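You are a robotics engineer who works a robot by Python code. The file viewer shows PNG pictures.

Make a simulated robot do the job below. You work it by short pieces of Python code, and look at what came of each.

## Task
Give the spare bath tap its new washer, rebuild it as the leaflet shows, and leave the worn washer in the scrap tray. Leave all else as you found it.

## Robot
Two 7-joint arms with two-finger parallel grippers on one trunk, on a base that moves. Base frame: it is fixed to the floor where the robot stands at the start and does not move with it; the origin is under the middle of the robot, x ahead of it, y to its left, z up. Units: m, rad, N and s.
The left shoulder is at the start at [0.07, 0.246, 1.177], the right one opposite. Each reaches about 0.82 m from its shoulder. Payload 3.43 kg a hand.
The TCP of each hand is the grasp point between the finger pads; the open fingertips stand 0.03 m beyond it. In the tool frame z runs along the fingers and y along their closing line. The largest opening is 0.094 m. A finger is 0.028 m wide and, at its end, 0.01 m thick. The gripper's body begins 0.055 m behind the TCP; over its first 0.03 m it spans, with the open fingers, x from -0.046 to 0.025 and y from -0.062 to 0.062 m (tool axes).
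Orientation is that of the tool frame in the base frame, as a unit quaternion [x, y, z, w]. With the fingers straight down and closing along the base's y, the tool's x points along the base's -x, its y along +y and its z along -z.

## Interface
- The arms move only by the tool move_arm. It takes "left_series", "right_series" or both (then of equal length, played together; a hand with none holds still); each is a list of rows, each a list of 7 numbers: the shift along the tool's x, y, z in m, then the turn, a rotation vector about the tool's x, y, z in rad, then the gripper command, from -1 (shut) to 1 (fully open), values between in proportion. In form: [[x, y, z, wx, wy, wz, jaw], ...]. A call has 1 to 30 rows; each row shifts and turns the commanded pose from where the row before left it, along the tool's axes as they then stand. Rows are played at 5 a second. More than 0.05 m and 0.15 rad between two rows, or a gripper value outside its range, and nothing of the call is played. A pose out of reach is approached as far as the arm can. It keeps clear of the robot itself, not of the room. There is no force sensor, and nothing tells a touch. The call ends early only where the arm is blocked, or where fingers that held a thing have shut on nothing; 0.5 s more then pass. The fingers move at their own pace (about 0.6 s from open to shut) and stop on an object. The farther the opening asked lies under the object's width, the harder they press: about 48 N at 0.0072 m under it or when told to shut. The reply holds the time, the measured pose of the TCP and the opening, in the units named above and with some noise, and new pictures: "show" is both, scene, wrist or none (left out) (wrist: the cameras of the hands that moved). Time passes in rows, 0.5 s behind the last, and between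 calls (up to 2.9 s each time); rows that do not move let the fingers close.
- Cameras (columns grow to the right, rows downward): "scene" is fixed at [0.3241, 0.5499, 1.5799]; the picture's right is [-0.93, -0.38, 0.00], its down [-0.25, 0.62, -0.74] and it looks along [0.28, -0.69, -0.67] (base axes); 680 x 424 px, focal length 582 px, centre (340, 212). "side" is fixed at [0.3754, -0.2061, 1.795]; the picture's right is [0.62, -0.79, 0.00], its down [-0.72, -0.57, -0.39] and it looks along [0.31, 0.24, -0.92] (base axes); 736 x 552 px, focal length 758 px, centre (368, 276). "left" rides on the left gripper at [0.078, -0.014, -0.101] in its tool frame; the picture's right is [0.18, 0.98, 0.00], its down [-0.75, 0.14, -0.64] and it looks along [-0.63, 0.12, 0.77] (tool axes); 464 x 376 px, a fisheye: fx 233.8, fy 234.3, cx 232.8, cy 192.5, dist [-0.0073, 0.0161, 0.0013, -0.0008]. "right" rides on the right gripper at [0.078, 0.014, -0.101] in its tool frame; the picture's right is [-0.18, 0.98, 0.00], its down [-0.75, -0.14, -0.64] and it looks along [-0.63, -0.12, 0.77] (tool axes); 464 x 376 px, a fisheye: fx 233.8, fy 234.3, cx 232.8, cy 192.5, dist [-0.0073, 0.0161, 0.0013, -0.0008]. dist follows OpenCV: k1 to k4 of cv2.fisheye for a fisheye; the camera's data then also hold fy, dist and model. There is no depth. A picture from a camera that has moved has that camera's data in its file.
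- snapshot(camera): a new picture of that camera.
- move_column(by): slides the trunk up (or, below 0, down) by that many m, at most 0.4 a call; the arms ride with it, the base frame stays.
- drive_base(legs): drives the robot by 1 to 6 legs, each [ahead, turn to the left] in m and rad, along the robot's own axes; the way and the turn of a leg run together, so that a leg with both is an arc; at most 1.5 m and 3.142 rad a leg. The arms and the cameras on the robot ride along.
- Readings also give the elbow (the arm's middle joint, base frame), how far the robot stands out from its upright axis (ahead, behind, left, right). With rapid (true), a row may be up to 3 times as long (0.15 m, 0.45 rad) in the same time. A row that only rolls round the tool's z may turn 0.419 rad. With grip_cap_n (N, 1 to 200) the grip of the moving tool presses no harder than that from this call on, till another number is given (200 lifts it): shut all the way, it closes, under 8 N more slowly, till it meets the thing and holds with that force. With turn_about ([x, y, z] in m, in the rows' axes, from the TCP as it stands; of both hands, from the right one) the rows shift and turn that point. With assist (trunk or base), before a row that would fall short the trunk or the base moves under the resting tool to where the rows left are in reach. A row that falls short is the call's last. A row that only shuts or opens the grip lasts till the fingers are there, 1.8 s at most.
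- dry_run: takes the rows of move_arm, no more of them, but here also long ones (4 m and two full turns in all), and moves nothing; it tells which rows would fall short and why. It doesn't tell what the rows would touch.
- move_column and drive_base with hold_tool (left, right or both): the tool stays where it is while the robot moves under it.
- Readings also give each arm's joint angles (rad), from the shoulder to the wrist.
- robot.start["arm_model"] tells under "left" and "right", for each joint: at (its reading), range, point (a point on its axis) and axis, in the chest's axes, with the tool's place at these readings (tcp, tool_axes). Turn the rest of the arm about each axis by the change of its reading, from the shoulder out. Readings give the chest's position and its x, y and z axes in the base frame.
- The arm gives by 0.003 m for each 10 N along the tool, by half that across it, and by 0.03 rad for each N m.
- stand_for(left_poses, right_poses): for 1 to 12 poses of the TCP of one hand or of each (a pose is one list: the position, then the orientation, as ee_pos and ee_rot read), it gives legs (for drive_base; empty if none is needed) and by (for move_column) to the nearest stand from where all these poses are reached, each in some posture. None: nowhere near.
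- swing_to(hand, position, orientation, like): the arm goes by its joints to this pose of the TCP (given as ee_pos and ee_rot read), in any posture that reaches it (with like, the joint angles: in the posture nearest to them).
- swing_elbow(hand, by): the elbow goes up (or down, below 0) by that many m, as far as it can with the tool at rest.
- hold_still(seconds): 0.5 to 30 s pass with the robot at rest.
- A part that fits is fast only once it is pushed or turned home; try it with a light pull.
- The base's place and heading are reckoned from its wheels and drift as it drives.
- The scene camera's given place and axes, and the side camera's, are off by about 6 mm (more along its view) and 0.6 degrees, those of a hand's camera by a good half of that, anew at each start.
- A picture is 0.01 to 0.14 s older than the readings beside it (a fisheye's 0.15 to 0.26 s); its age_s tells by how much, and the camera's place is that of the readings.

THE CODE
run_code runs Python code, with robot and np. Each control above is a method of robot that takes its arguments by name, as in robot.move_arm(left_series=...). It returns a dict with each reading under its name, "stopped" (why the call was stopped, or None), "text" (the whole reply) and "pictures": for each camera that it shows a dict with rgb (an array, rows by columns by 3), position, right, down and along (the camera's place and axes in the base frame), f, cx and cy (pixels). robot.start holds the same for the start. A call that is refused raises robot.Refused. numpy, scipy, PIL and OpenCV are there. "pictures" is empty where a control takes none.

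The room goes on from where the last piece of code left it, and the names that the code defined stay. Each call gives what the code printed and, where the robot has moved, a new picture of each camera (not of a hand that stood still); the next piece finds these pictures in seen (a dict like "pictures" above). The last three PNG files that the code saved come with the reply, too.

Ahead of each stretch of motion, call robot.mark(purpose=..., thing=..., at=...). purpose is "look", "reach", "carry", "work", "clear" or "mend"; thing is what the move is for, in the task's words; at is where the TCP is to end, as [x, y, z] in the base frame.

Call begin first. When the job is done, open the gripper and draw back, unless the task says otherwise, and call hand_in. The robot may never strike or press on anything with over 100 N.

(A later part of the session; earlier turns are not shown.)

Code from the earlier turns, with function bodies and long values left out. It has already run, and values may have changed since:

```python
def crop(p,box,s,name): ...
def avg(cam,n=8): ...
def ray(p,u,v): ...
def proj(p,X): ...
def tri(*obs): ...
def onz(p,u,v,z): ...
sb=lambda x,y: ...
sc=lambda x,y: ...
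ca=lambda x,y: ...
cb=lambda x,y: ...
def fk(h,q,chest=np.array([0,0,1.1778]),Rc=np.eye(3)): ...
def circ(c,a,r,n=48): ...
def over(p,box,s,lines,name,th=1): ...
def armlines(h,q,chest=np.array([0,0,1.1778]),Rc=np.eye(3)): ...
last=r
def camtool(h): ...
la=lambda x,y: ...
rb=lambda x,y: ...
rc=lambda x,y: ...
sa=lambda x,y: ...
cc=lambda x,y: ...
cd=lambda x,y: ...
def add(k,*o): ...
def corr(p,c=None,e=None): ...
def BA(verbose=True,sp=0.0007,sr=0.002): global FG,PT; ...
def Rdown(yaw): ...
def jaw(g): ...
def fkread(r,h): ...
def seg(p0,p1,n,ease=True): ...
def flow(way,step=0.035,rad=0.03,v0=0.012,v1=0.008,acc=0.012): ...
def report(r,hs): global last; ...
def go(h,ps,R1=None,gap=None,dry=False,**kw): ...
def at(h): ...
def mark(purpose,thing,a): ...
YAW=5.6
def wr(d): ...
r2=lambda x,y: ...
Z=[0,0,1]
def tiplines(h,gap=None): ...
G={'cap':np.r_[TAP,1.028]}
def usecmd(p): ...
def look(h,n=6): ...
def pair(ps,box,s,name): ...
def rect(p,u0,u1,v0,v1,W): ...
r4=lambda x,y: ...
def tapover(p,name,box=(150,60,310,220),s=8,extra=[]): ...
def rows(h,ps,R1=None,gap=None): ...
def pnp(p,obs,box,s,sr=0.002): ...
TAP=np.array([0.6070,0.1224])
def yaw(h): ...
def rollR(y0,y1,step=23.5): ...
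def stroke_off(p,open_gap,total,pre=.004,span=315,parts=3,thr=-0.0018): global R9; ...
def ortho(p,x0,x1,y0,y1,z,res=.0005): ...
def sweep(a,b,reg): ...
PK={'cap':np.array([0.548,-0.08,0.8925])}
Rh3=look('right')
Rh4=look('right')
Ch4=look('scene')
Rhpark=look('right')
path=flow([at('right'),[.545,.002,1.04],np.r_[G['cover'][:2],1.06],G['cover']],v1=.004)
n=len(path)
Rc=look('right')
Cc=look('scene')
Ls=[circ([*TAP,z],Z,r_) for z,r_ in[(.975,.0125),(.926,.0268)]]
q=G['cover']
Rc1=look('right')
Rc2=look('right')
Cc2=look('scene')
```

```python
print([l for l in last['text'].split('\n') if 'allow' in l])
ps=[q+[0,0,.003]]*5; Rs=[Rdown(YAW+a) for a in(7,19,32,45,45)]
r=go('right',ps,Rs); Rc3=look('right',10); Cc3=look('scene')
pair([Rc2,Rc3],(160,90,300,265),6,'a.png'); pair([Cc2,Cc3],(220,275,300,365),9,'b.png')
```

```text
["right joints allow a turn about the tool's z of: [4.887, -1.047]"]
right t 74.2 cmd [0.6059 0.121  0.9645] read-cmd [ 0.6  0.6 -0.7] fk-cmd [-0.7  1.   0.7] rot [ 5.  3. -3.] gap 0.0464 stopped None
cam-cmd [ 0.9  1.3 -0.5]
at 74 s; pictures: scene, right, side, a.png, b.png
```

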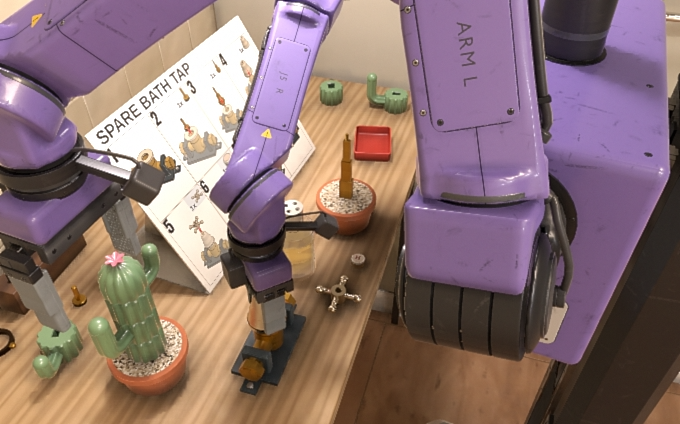

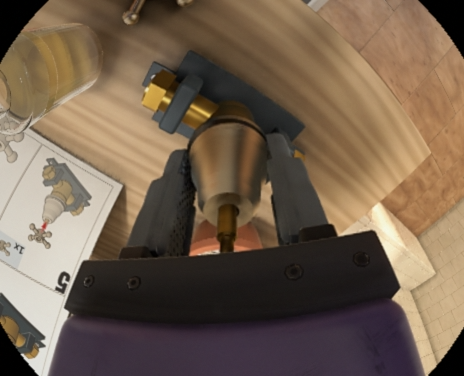

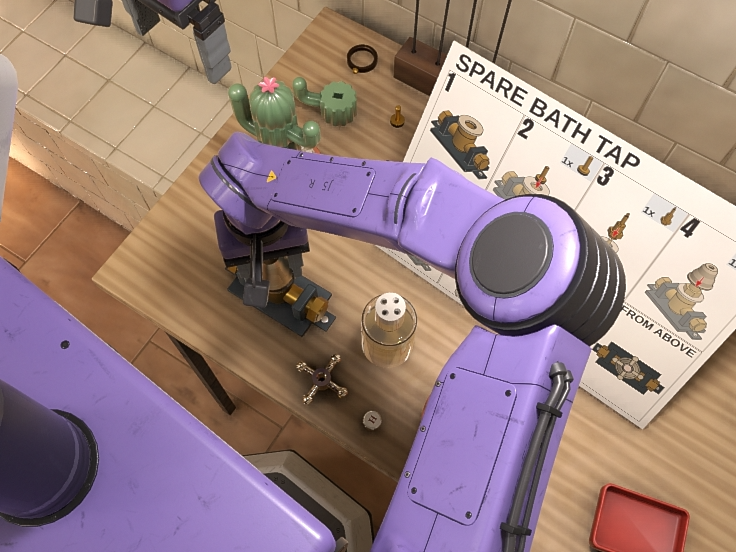

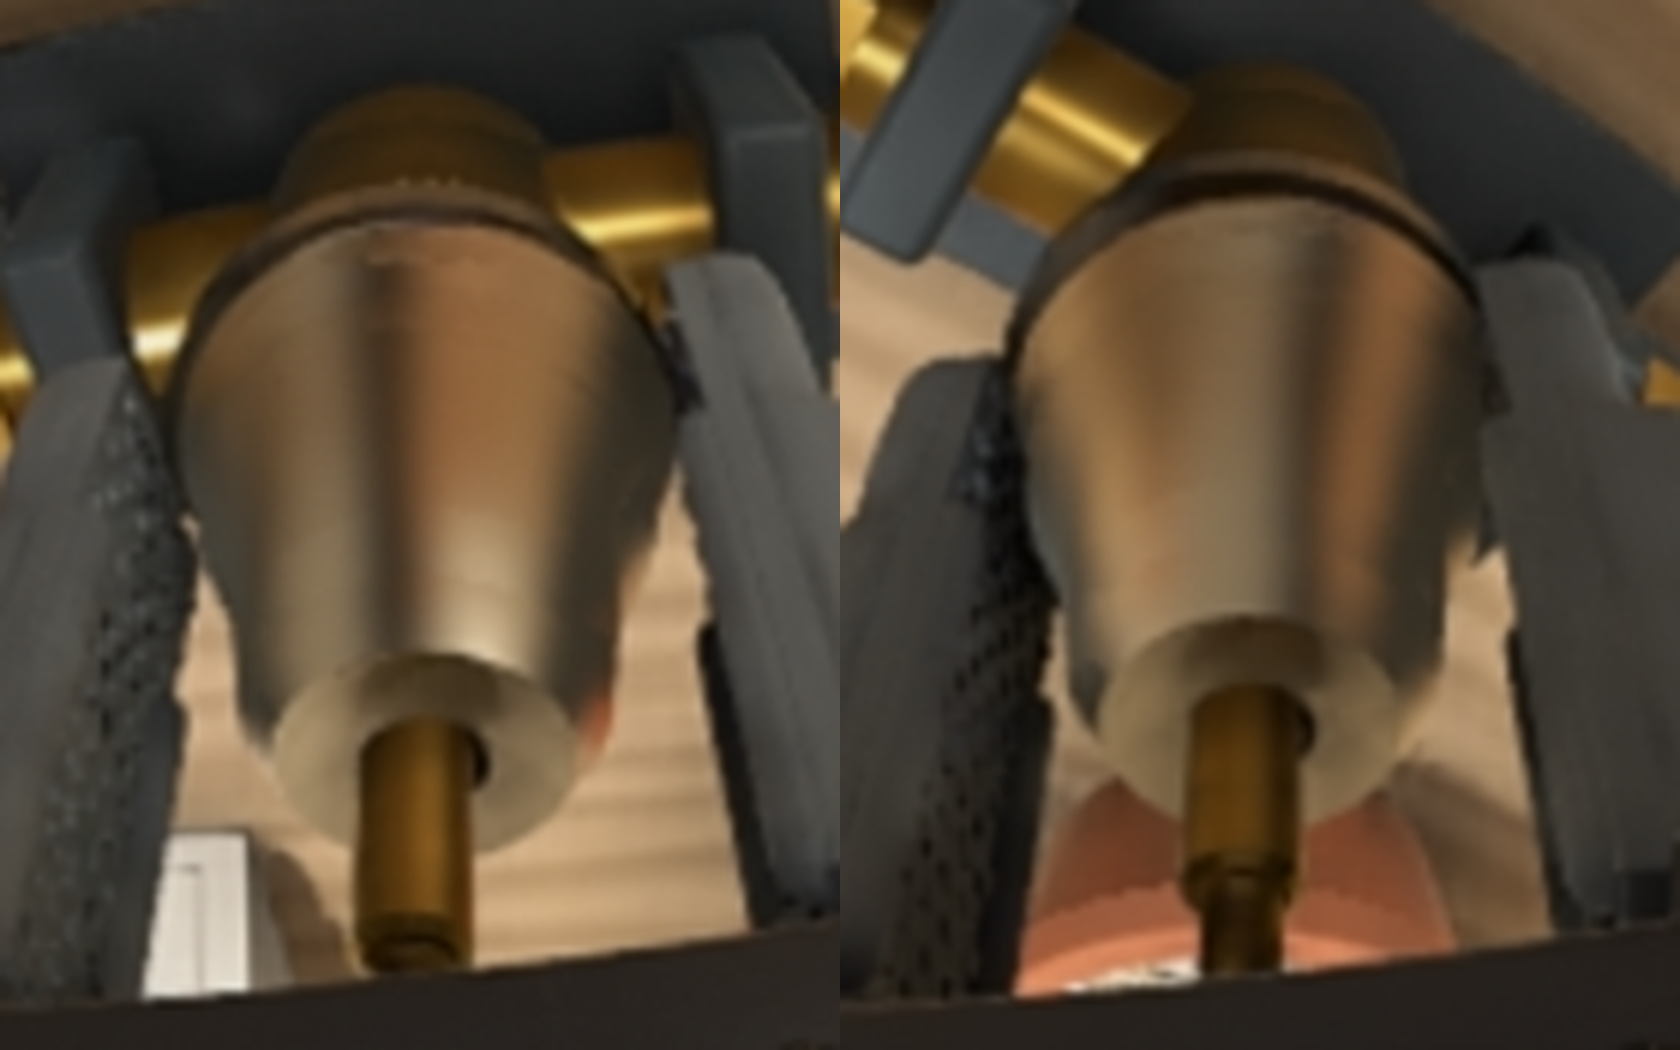

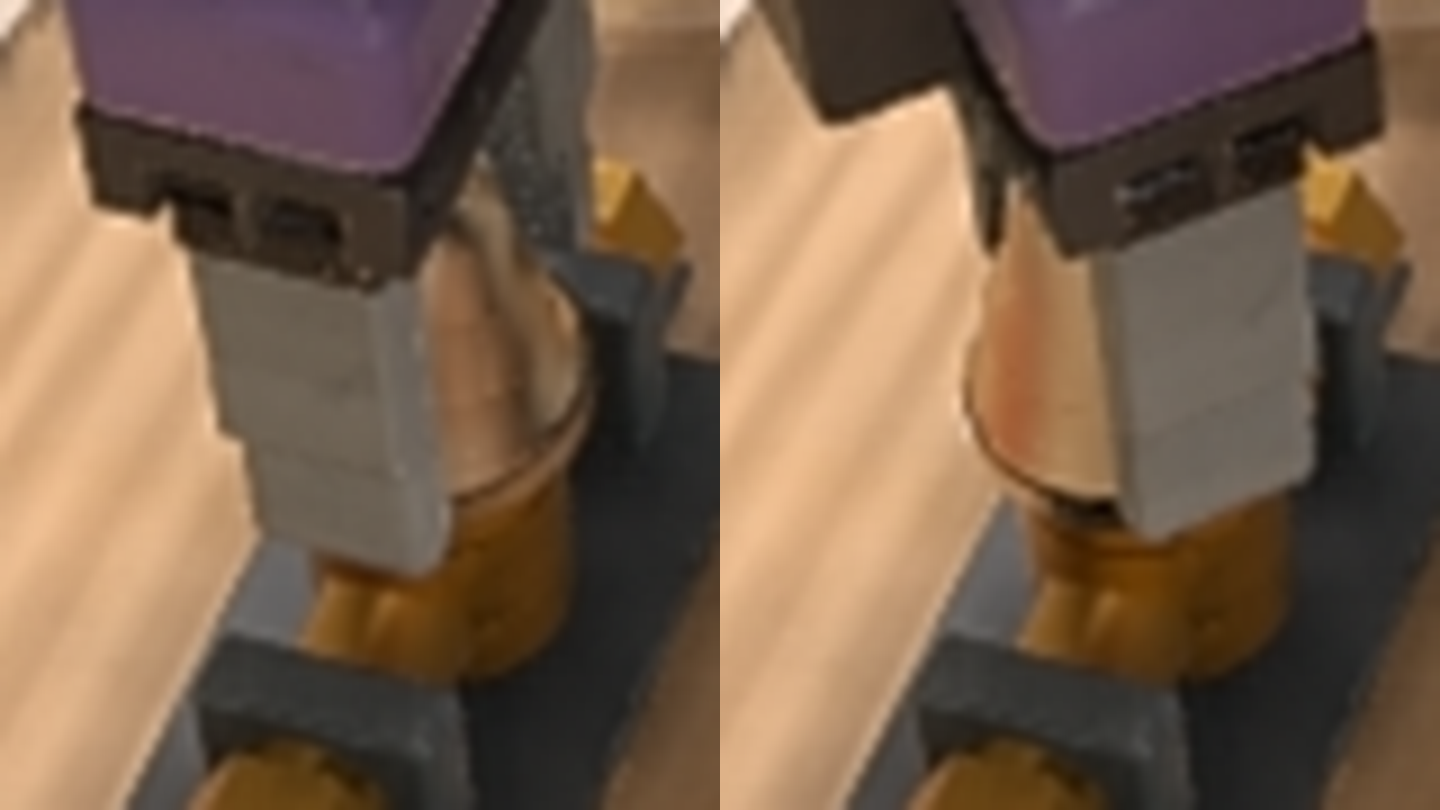

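```python
q=at('right')
r=go('right',[q+[0,0,d] for d in(.003,.007)]); Rc4=look('right'); Cc4=look('scene')
pair([Rc3,Rc4],(160,90,300,265),6,'a.png'); pair([Cc3,Cc4],(220,275,300,365),9,'b.png')
```

```text
right t 75.1 cmd [0.6059 0.121  0.9715] read-cmd [ 0.3  1.5 -1.6] fk-cmd [ 0.4  0.8 -0.7] rot [ 4. -0. -3.] gap 0.0465 stopped None
cam-cmd [ 0.   0.9 -0.8]
at 75 s; pictures: scene, right, side, a.png, b.png
```

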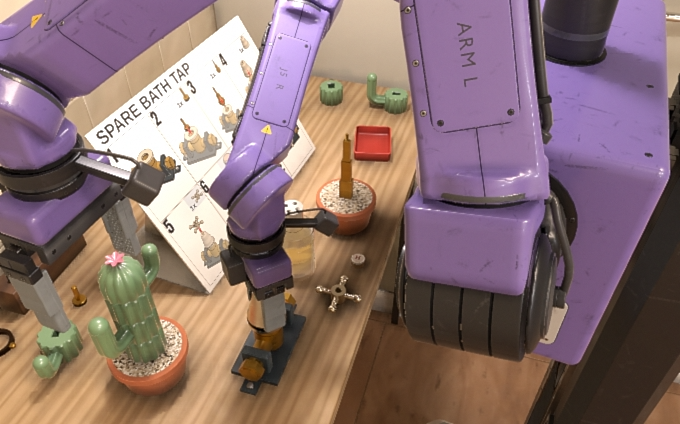

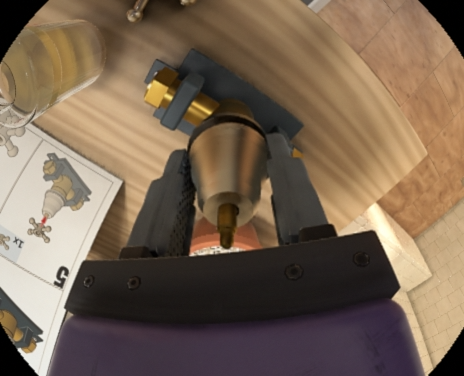

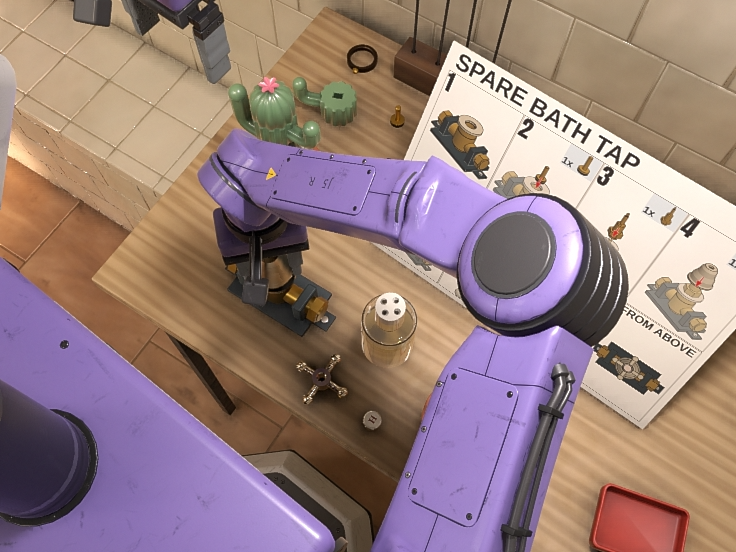

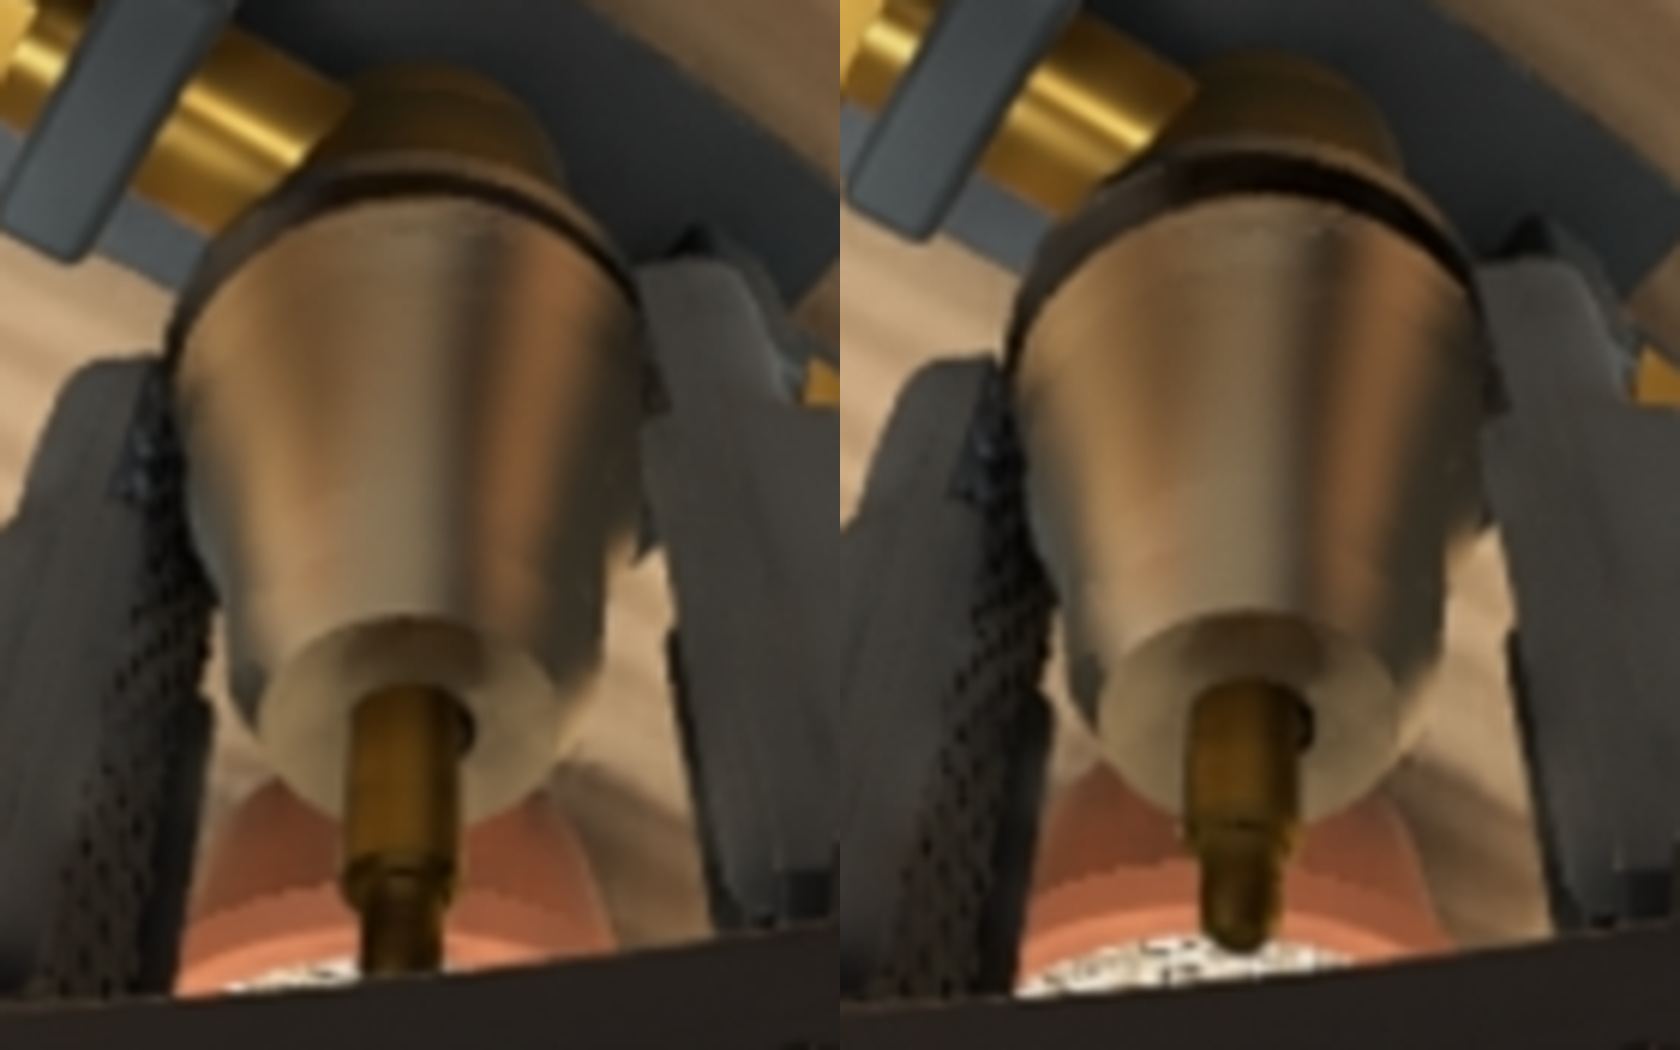

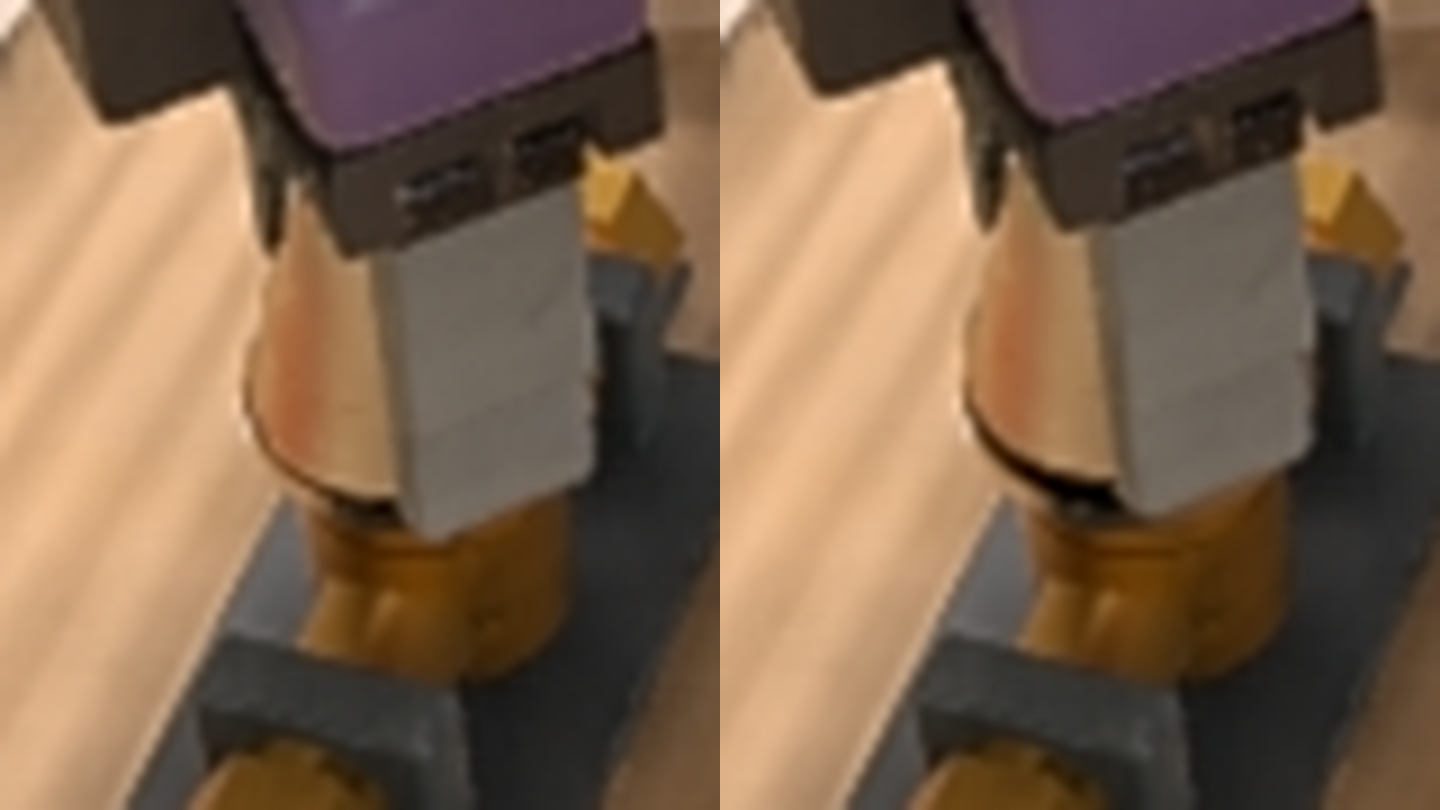

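```python
q=at('right')
ps=[q+[0,0,d] for d in(.006,.014,.022,.028,.028)]; Rs=[Rdown(YAW+45-a) for a in(5,13,21,29,29)]
ps=[q+[0,0,d] for d in(.005,.012,.022,.035,.05,.064,.073,.076)]; Rs=[Rdown(YAW+45-a) for a in(4,12,20,28,36,43,45,45)]
r=go('right',ps,Rs); Rc5=look('right'); Cc5=look('scene')
PK['cover']=np.array([0.528,0.195,0.8935])
if not r['stopped']:
    mark('carry','cover of the spare bath tap',PK['cover'])
    path=flow([at('right'),[.528,.195,1.048],PK['cover']],v0=.01,v1=.003,rad=.04)
    r=go('right',path)
Rc6=look('right');Cc6=look('scene');Sc6=look('side')
pair([Rc5,Rc6],(160,60,300,265),5,'a.png'); pair([Cc5,Cc6],(220,255,300,365),9,'b.png'); crop(Rc6,(0,130,160,376),5,'c.png')
```

```text
right t 77.1 cmd [0.6059 0.121  1.0475] read-cmd [ 1.7 -1.7 -1.1] fk-cmd [ 0.2 -0.2  0.3] rot [ 4.  0. -2.] gap 0.0465 stopped None
cam-cmd [ 0.8 -1.5 -1.6]
right t 79.4 cmd [0.528  0.195  0.8935] read-cmd [1.2 0.2 0.4] fk-cmd [ 0.2 -0.9  1.3] rot [ 2.  0. -2.] gap 0.0465 stopped None
cam-cmd [0.9 0.3 0.4]
at 79 s; pictures: scene, right, side, a.png, b.png, c.png
```

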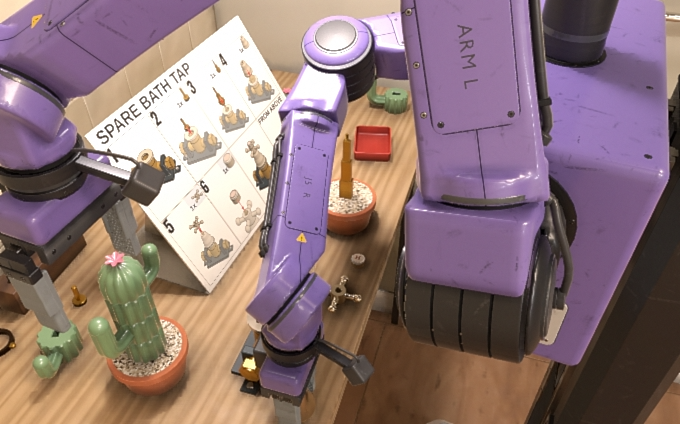

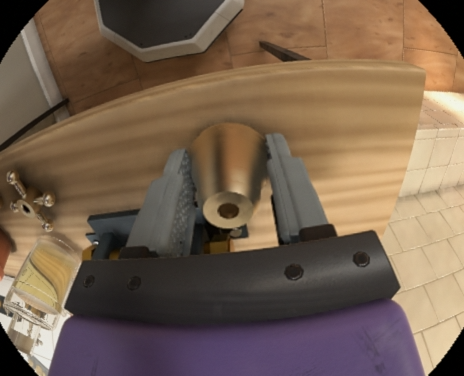

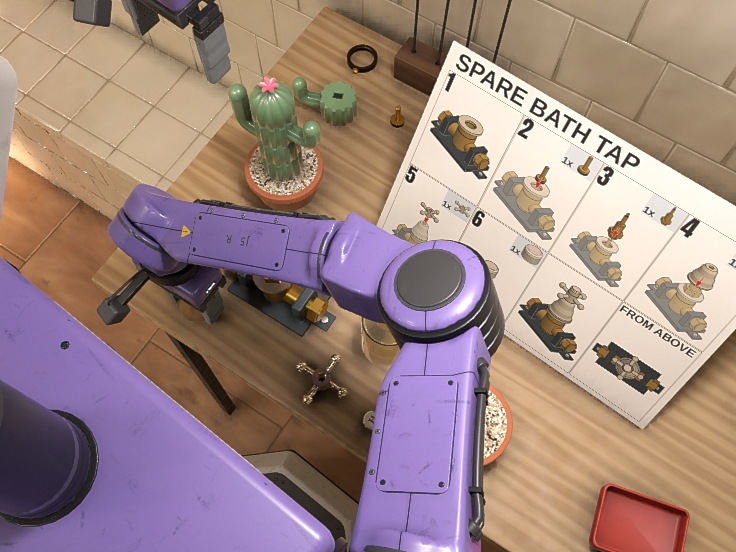

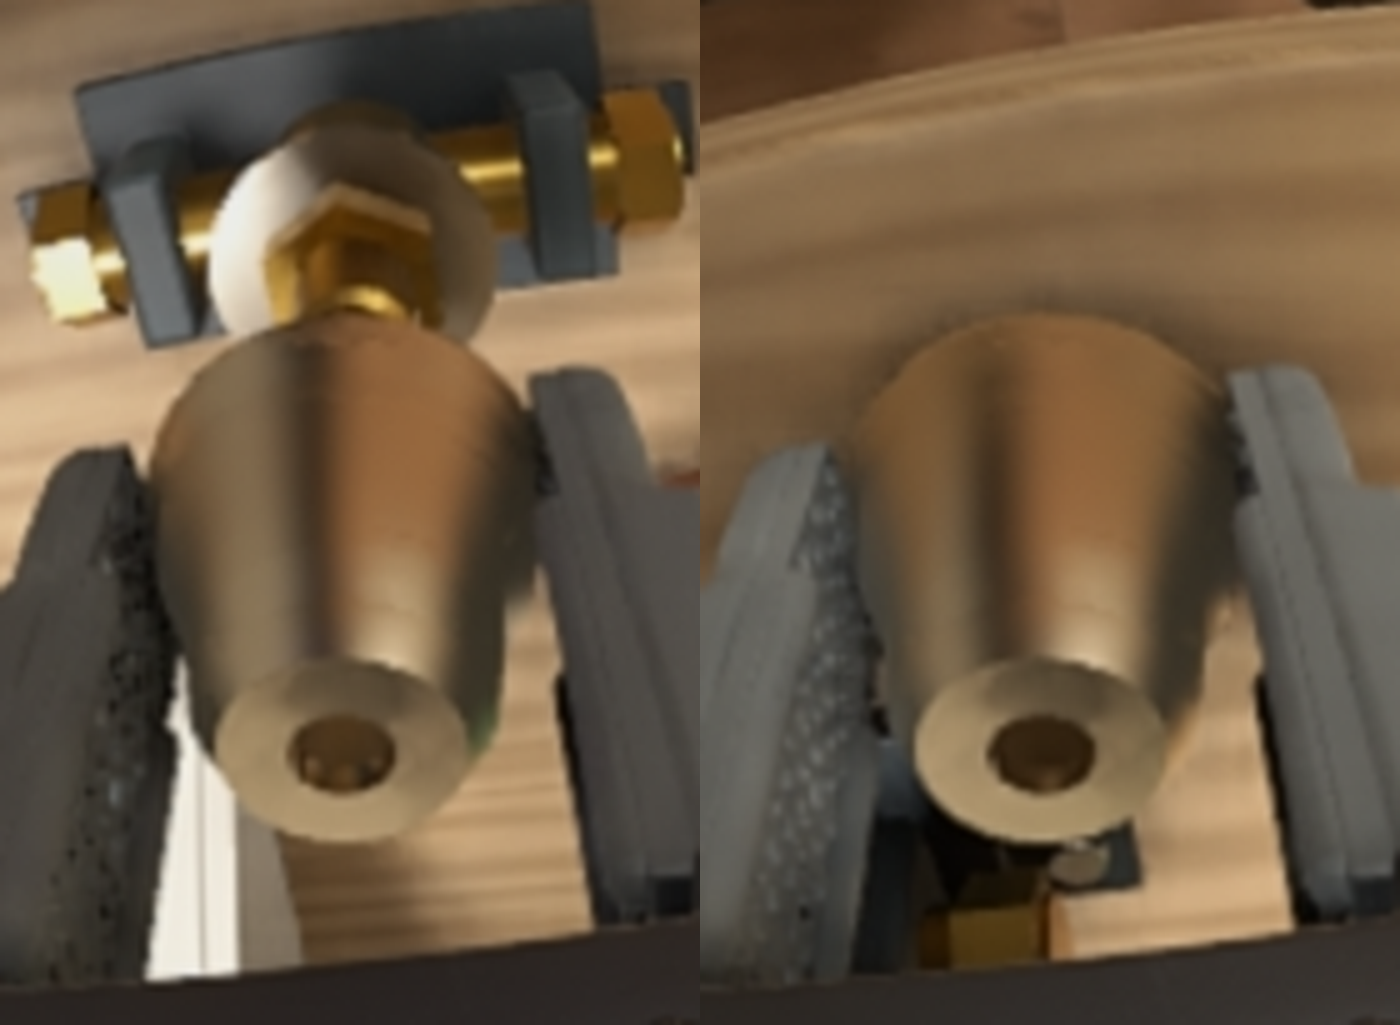

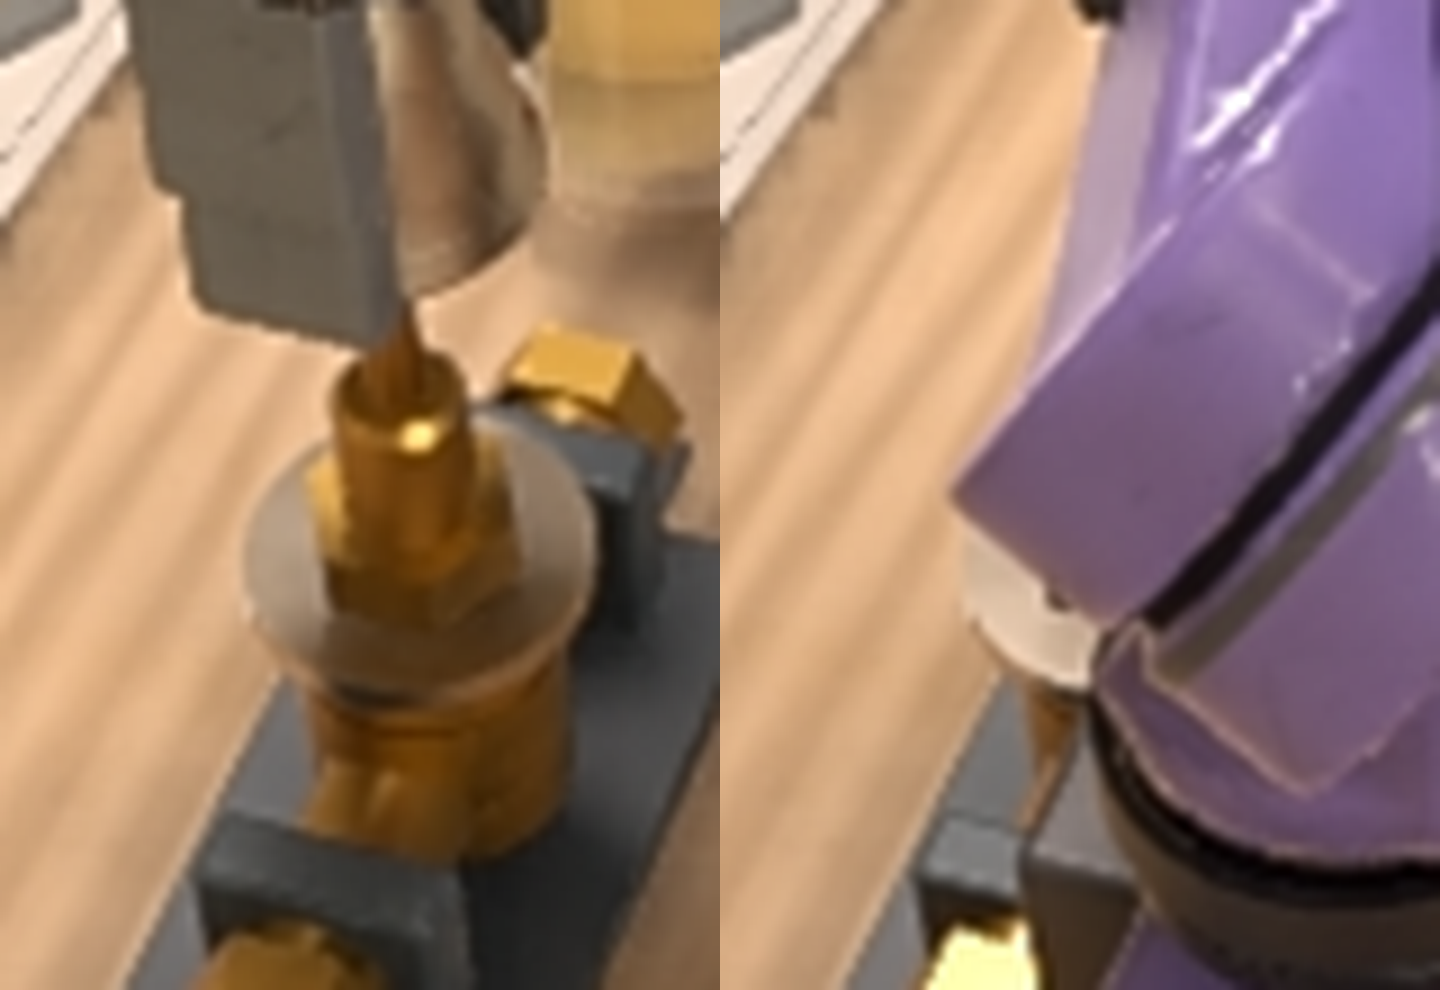

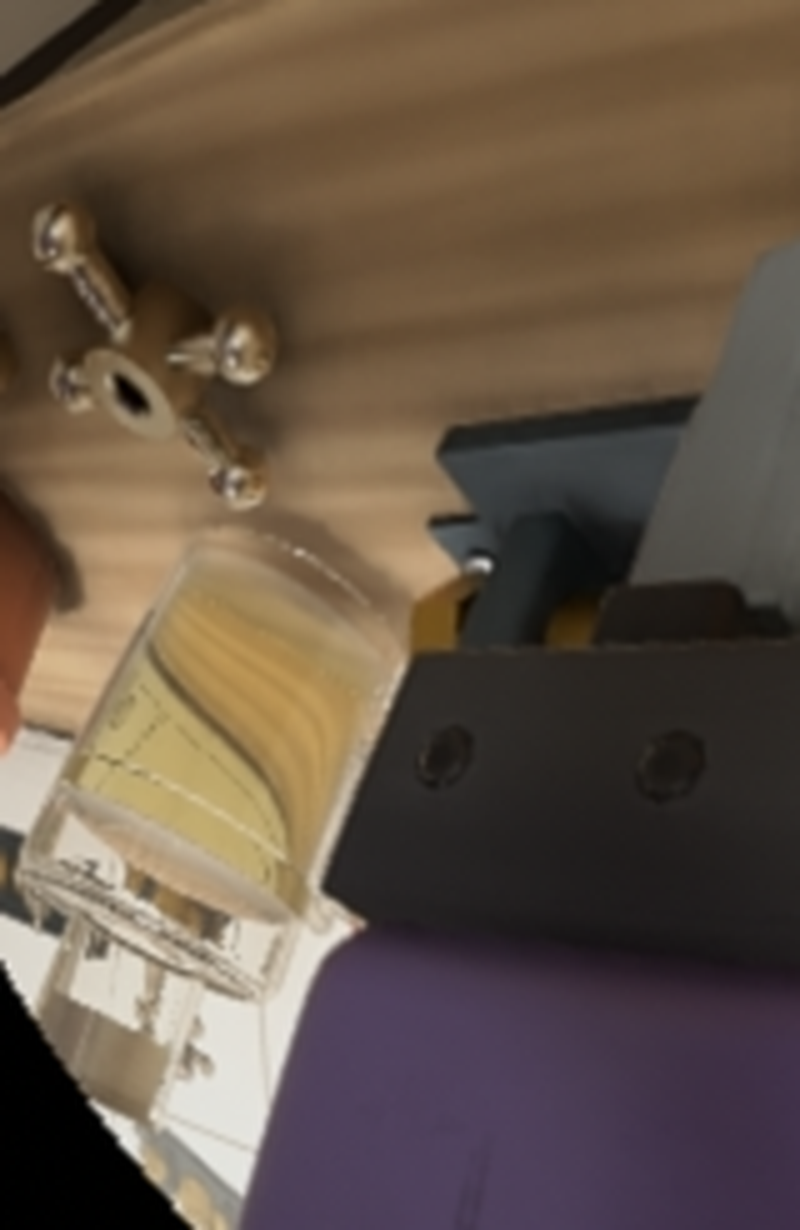

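```python
def hexa(c,z,af,ang): 
    a=np.radians(ang+np.arange(7)*60); return np.c_[c[0]+af/np.sqrt(3)*np.cos(a),c[1]+af/np.sqrt(3)*np.sin(a),np.full(7,z)]
Ls=[hexa(TAP,.930,.028,YAW),hexa(TAP,.941,.028,YAW),circ([*TAP,.968],Z,.010),circ([*TAP,.930],Z,.027)]
over(corr(Cc5),(235,280,295,345),18,Ls,'a.png'); tapover(Rc5,'b.png',box=(170,55,290,135),s=11,extra=Ls)
```

```text
at 79 s; pictures: a.png, b.png
```

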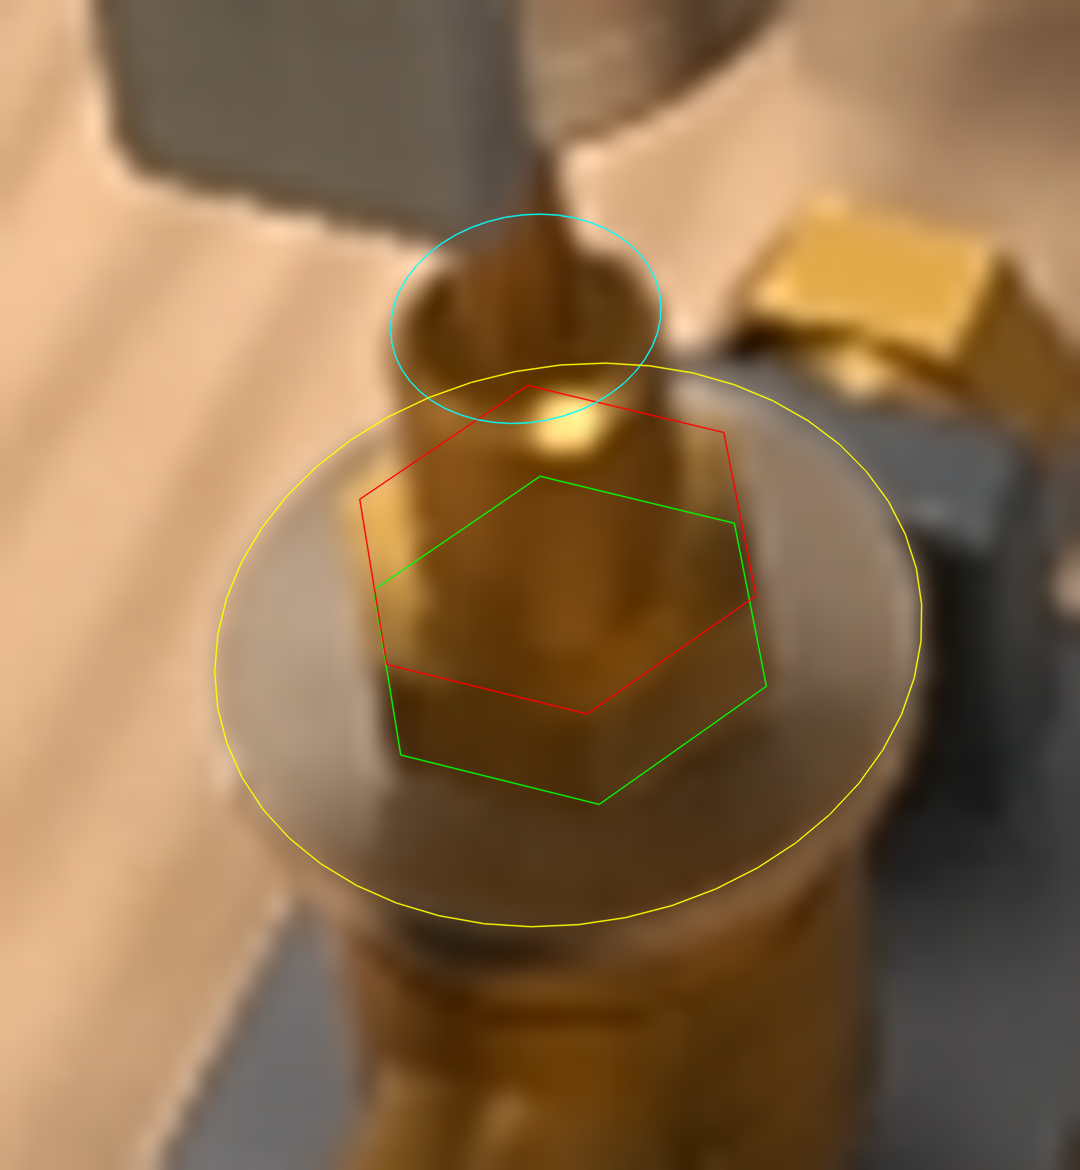

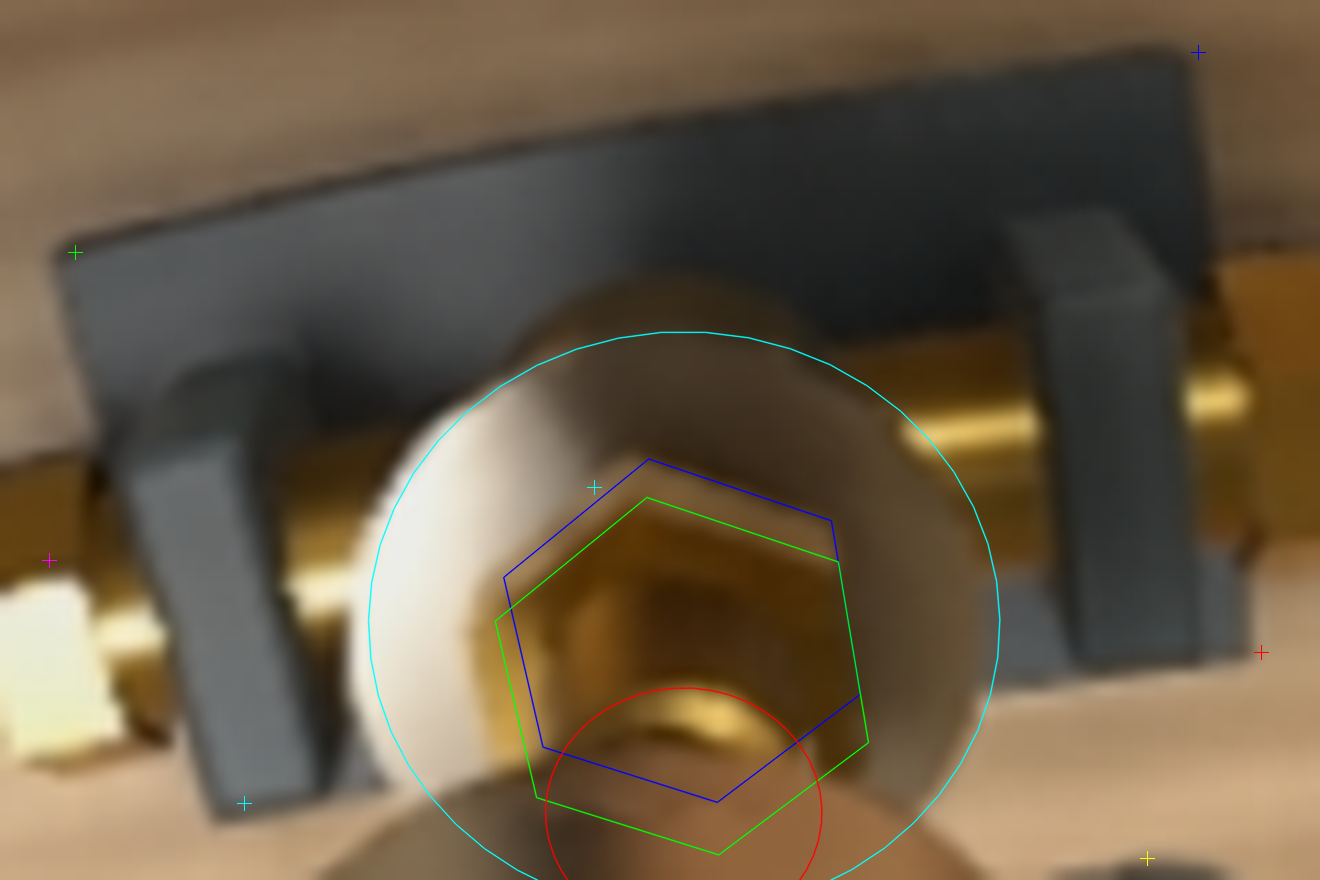

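```python
PK['cover']=np.array([0.528,0.195,0.895])
mark('clear','cover of the spare bath tap',PK['cover'])
r=go('right',[PK['cover']]*2,gap=[0,0.066]); Rcpark=look('right')
TC=np.array([0.6059,0.1212]); G['head']=np.r_[TC,0.964]
mark('reach','headgear of the spare bath tap',G['head'])
path=flow([at('right'),[.528,.195,1.055],np.r_[TC,1.06],G['head']],v1=.004,step=.03)
n=len(path); ang=np.clip((np.arange(n)-2)*8.4,0,None); Rs=[Rdown(YAW-a) for a in ang]
R2_=rollR(YAW-ang[-1],YAW-240); Rs+=R2_+[R2_[-1]]; path+=[path[-1]]*(len(R2_)+1); gs=list(np.interp(np.arange(len(path)),[0,3,8,99],[.066,.066,.048,.048]))
rw,_=rows('right',path,Rs,gs); d=robot.dry_run(right_series=rw)['text']; print(len(rw),d)
if 'every row' in d: r=go('right',path,Rs,gs)
Rg=look('right');Cg=look('scene')
Ls=[hexa(TAP,.930,.030,YAW),hexa(TAP,.941,.030,YAW),circ([*TAP,.966],Z,.010),circ([*TAP,.930],Z,.027)]
over(corr(Rg),(150,80,310,260),7,Ls+tiplines('right'),'a.png'); pair([Rc6,Rcpark],(160,90,300,265),4,'b.png')
```

```text
right t 80.1 cmd [0.528 0.195 0.895] read-cmd [ 0.5 -0.5  0.1] fk-cmd [ 0.2 -0.1  0.9] rot [ 2.  0. -2.] gap 0.0663 stopped None
cam-cmd [1.8 0.6 1.4]
21 every row is in reach
right t 84.7 cmd [0.6059 0.1212 0.964 ] read-cmd [ 1.2  0.5 -1.2] fk-cmd [ 1.1  0.8 -0.6] rot [ 1.  2. -2.] gap 0.0484 stopped None
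cam-cmd [ 0.1  1.4 -0.6]
at 85 s; pictures: scene, right, side, a.png, b.png
```

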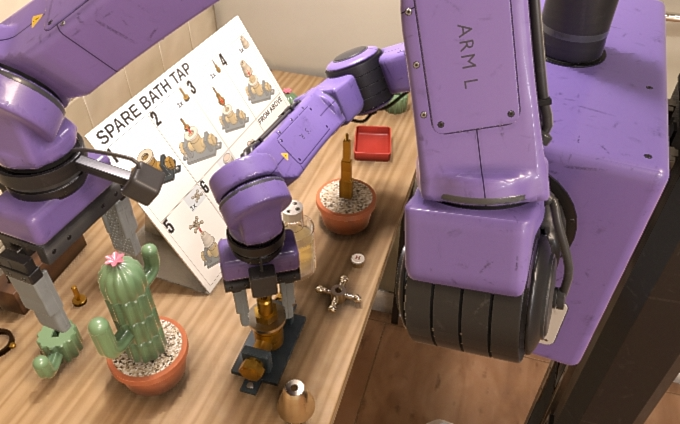

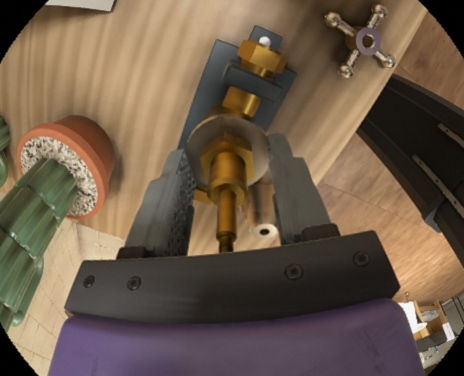

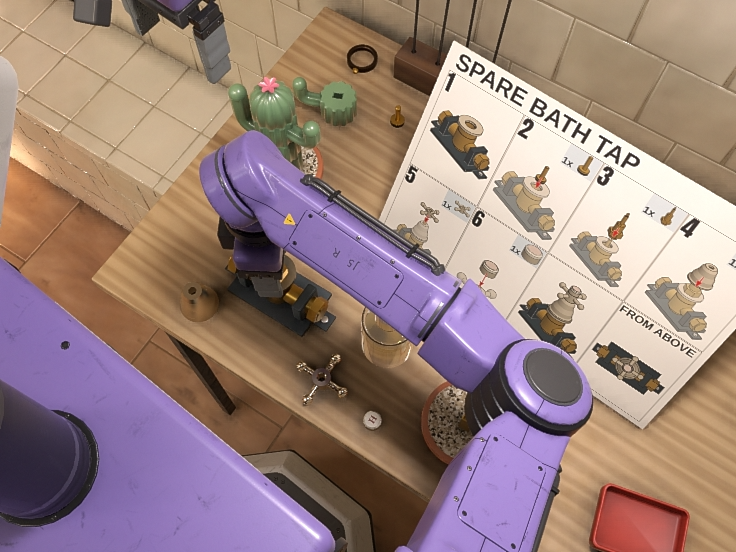

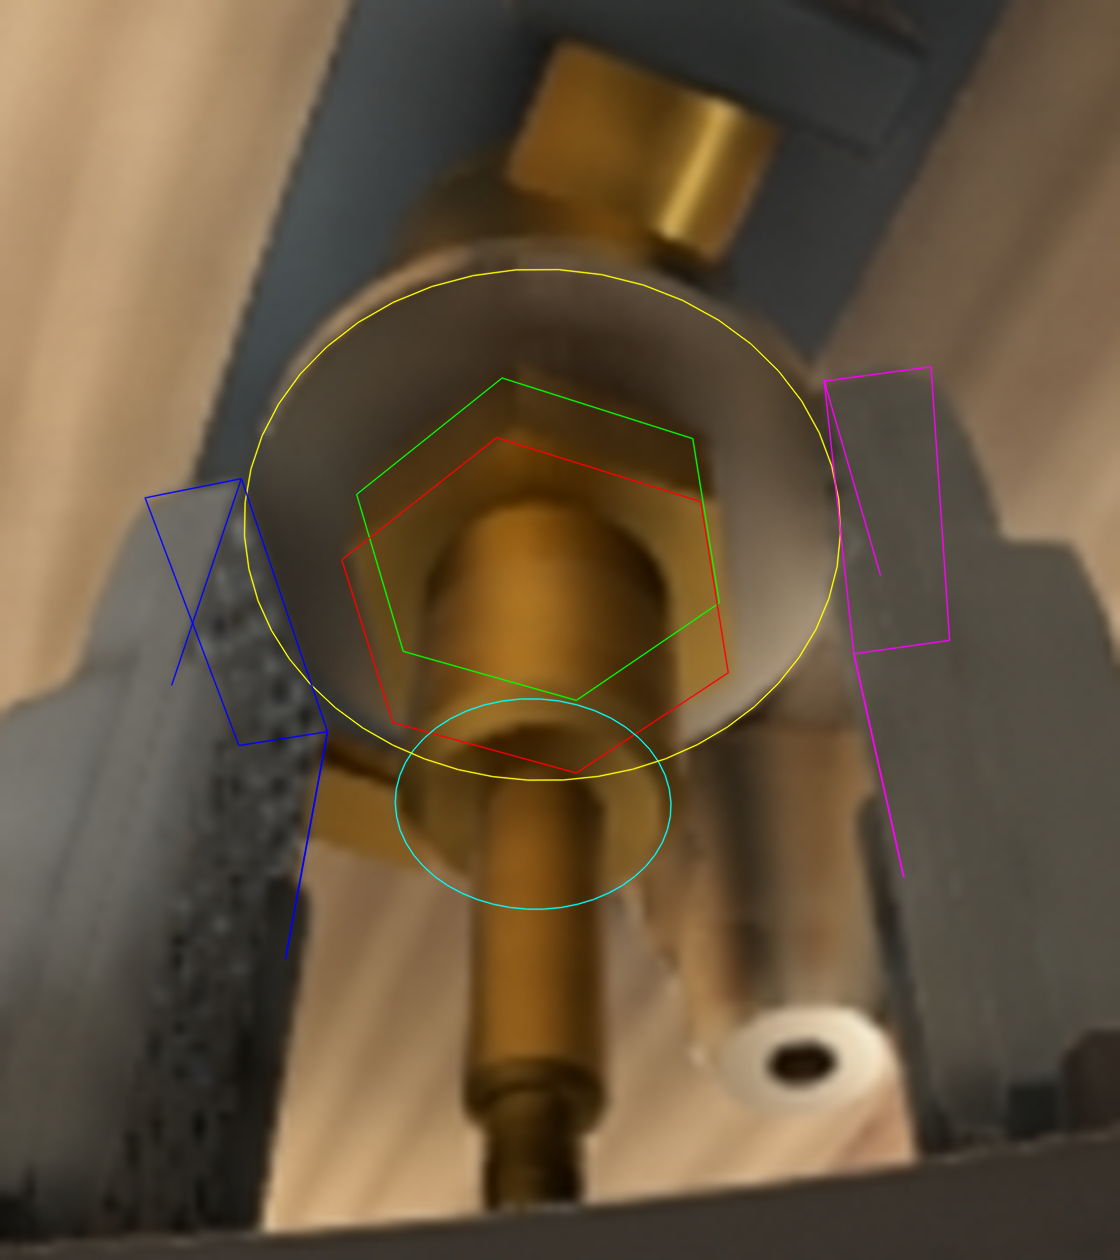

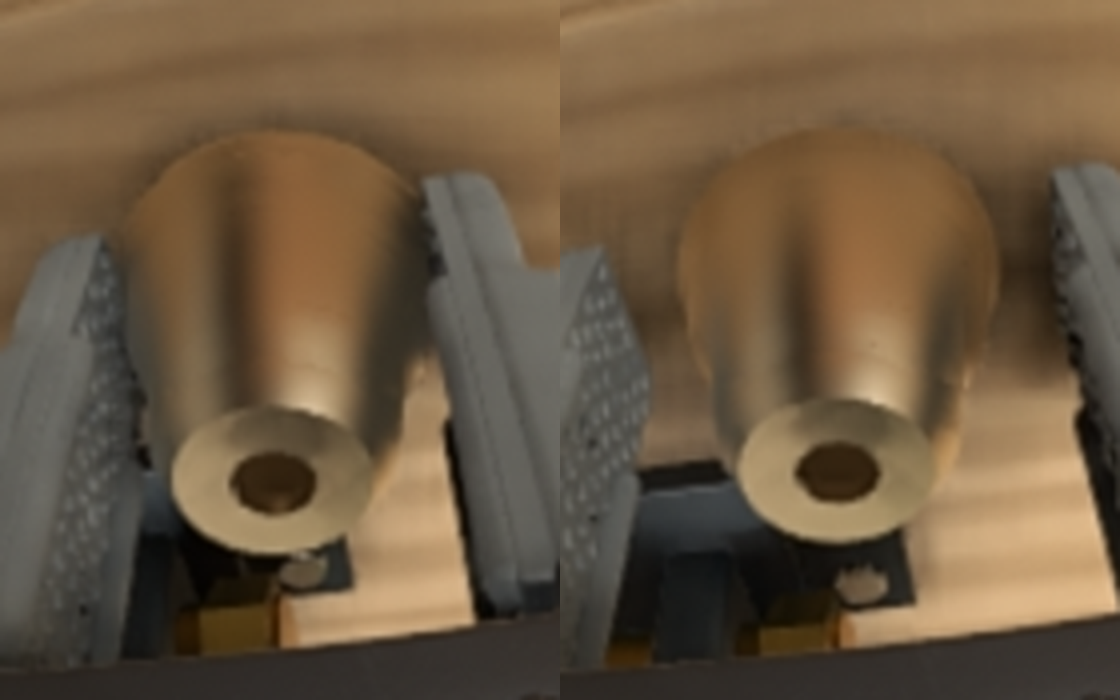

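```python
def info(h='right'): print(last[h+'_elbow'],last[h+'_joint angles'],[l for l in last['text'].split('\n') if 'allow' in l],last['chest position'])
info()
p=G['head']; y0=YAW-240
mark('work','headgear of the spare bath tap',p)
Rs=[Rdown(y0+a) for a in(0,4,10,18,30,45)]
r=go('right',[p]*len(Rs),Rs,[0]*len(Rs),grip_cap_n=48); info()
Rg1=look('right');Cg1=look('scene')
pair([Rg,Rg1],(160,90,300,265),6,'a.png'); pair([Cg,Cg1],(220,275,300,365),9,'b.png')
```

```text
[0.5977, -0.2117, 1.1204] [1.11, -0.01, 1.667, 1.672, 0.396, 2.108, 1.861] ["right joints allow a turn about the tool's z of: [2.094, -5.236]"] [0.2695, 0.0005, 1.2469]
right t 86.7 cmd [0.6059 0.1212 0.964 ] read-cmd [ 1.2  0.2 -1.2] fk-cmd [1.1 0.8 0. ] rot [ 2. -0. -4.] gap 0.0295 stopped None
[0.6139, -0.2162, 1.15] [1.234, -0.002, 1.573, 1.674, 0.595, 1.96, 1.201] ["right joints allow a turn about the tool's z of: [2.793, -4.363]"] [0.2692, 0.001, 1.2468]
cam-cmd [ 0.1 -1.8 -0.9]
at 87 s; pictures: scene, right, side, a.png, b.png
```

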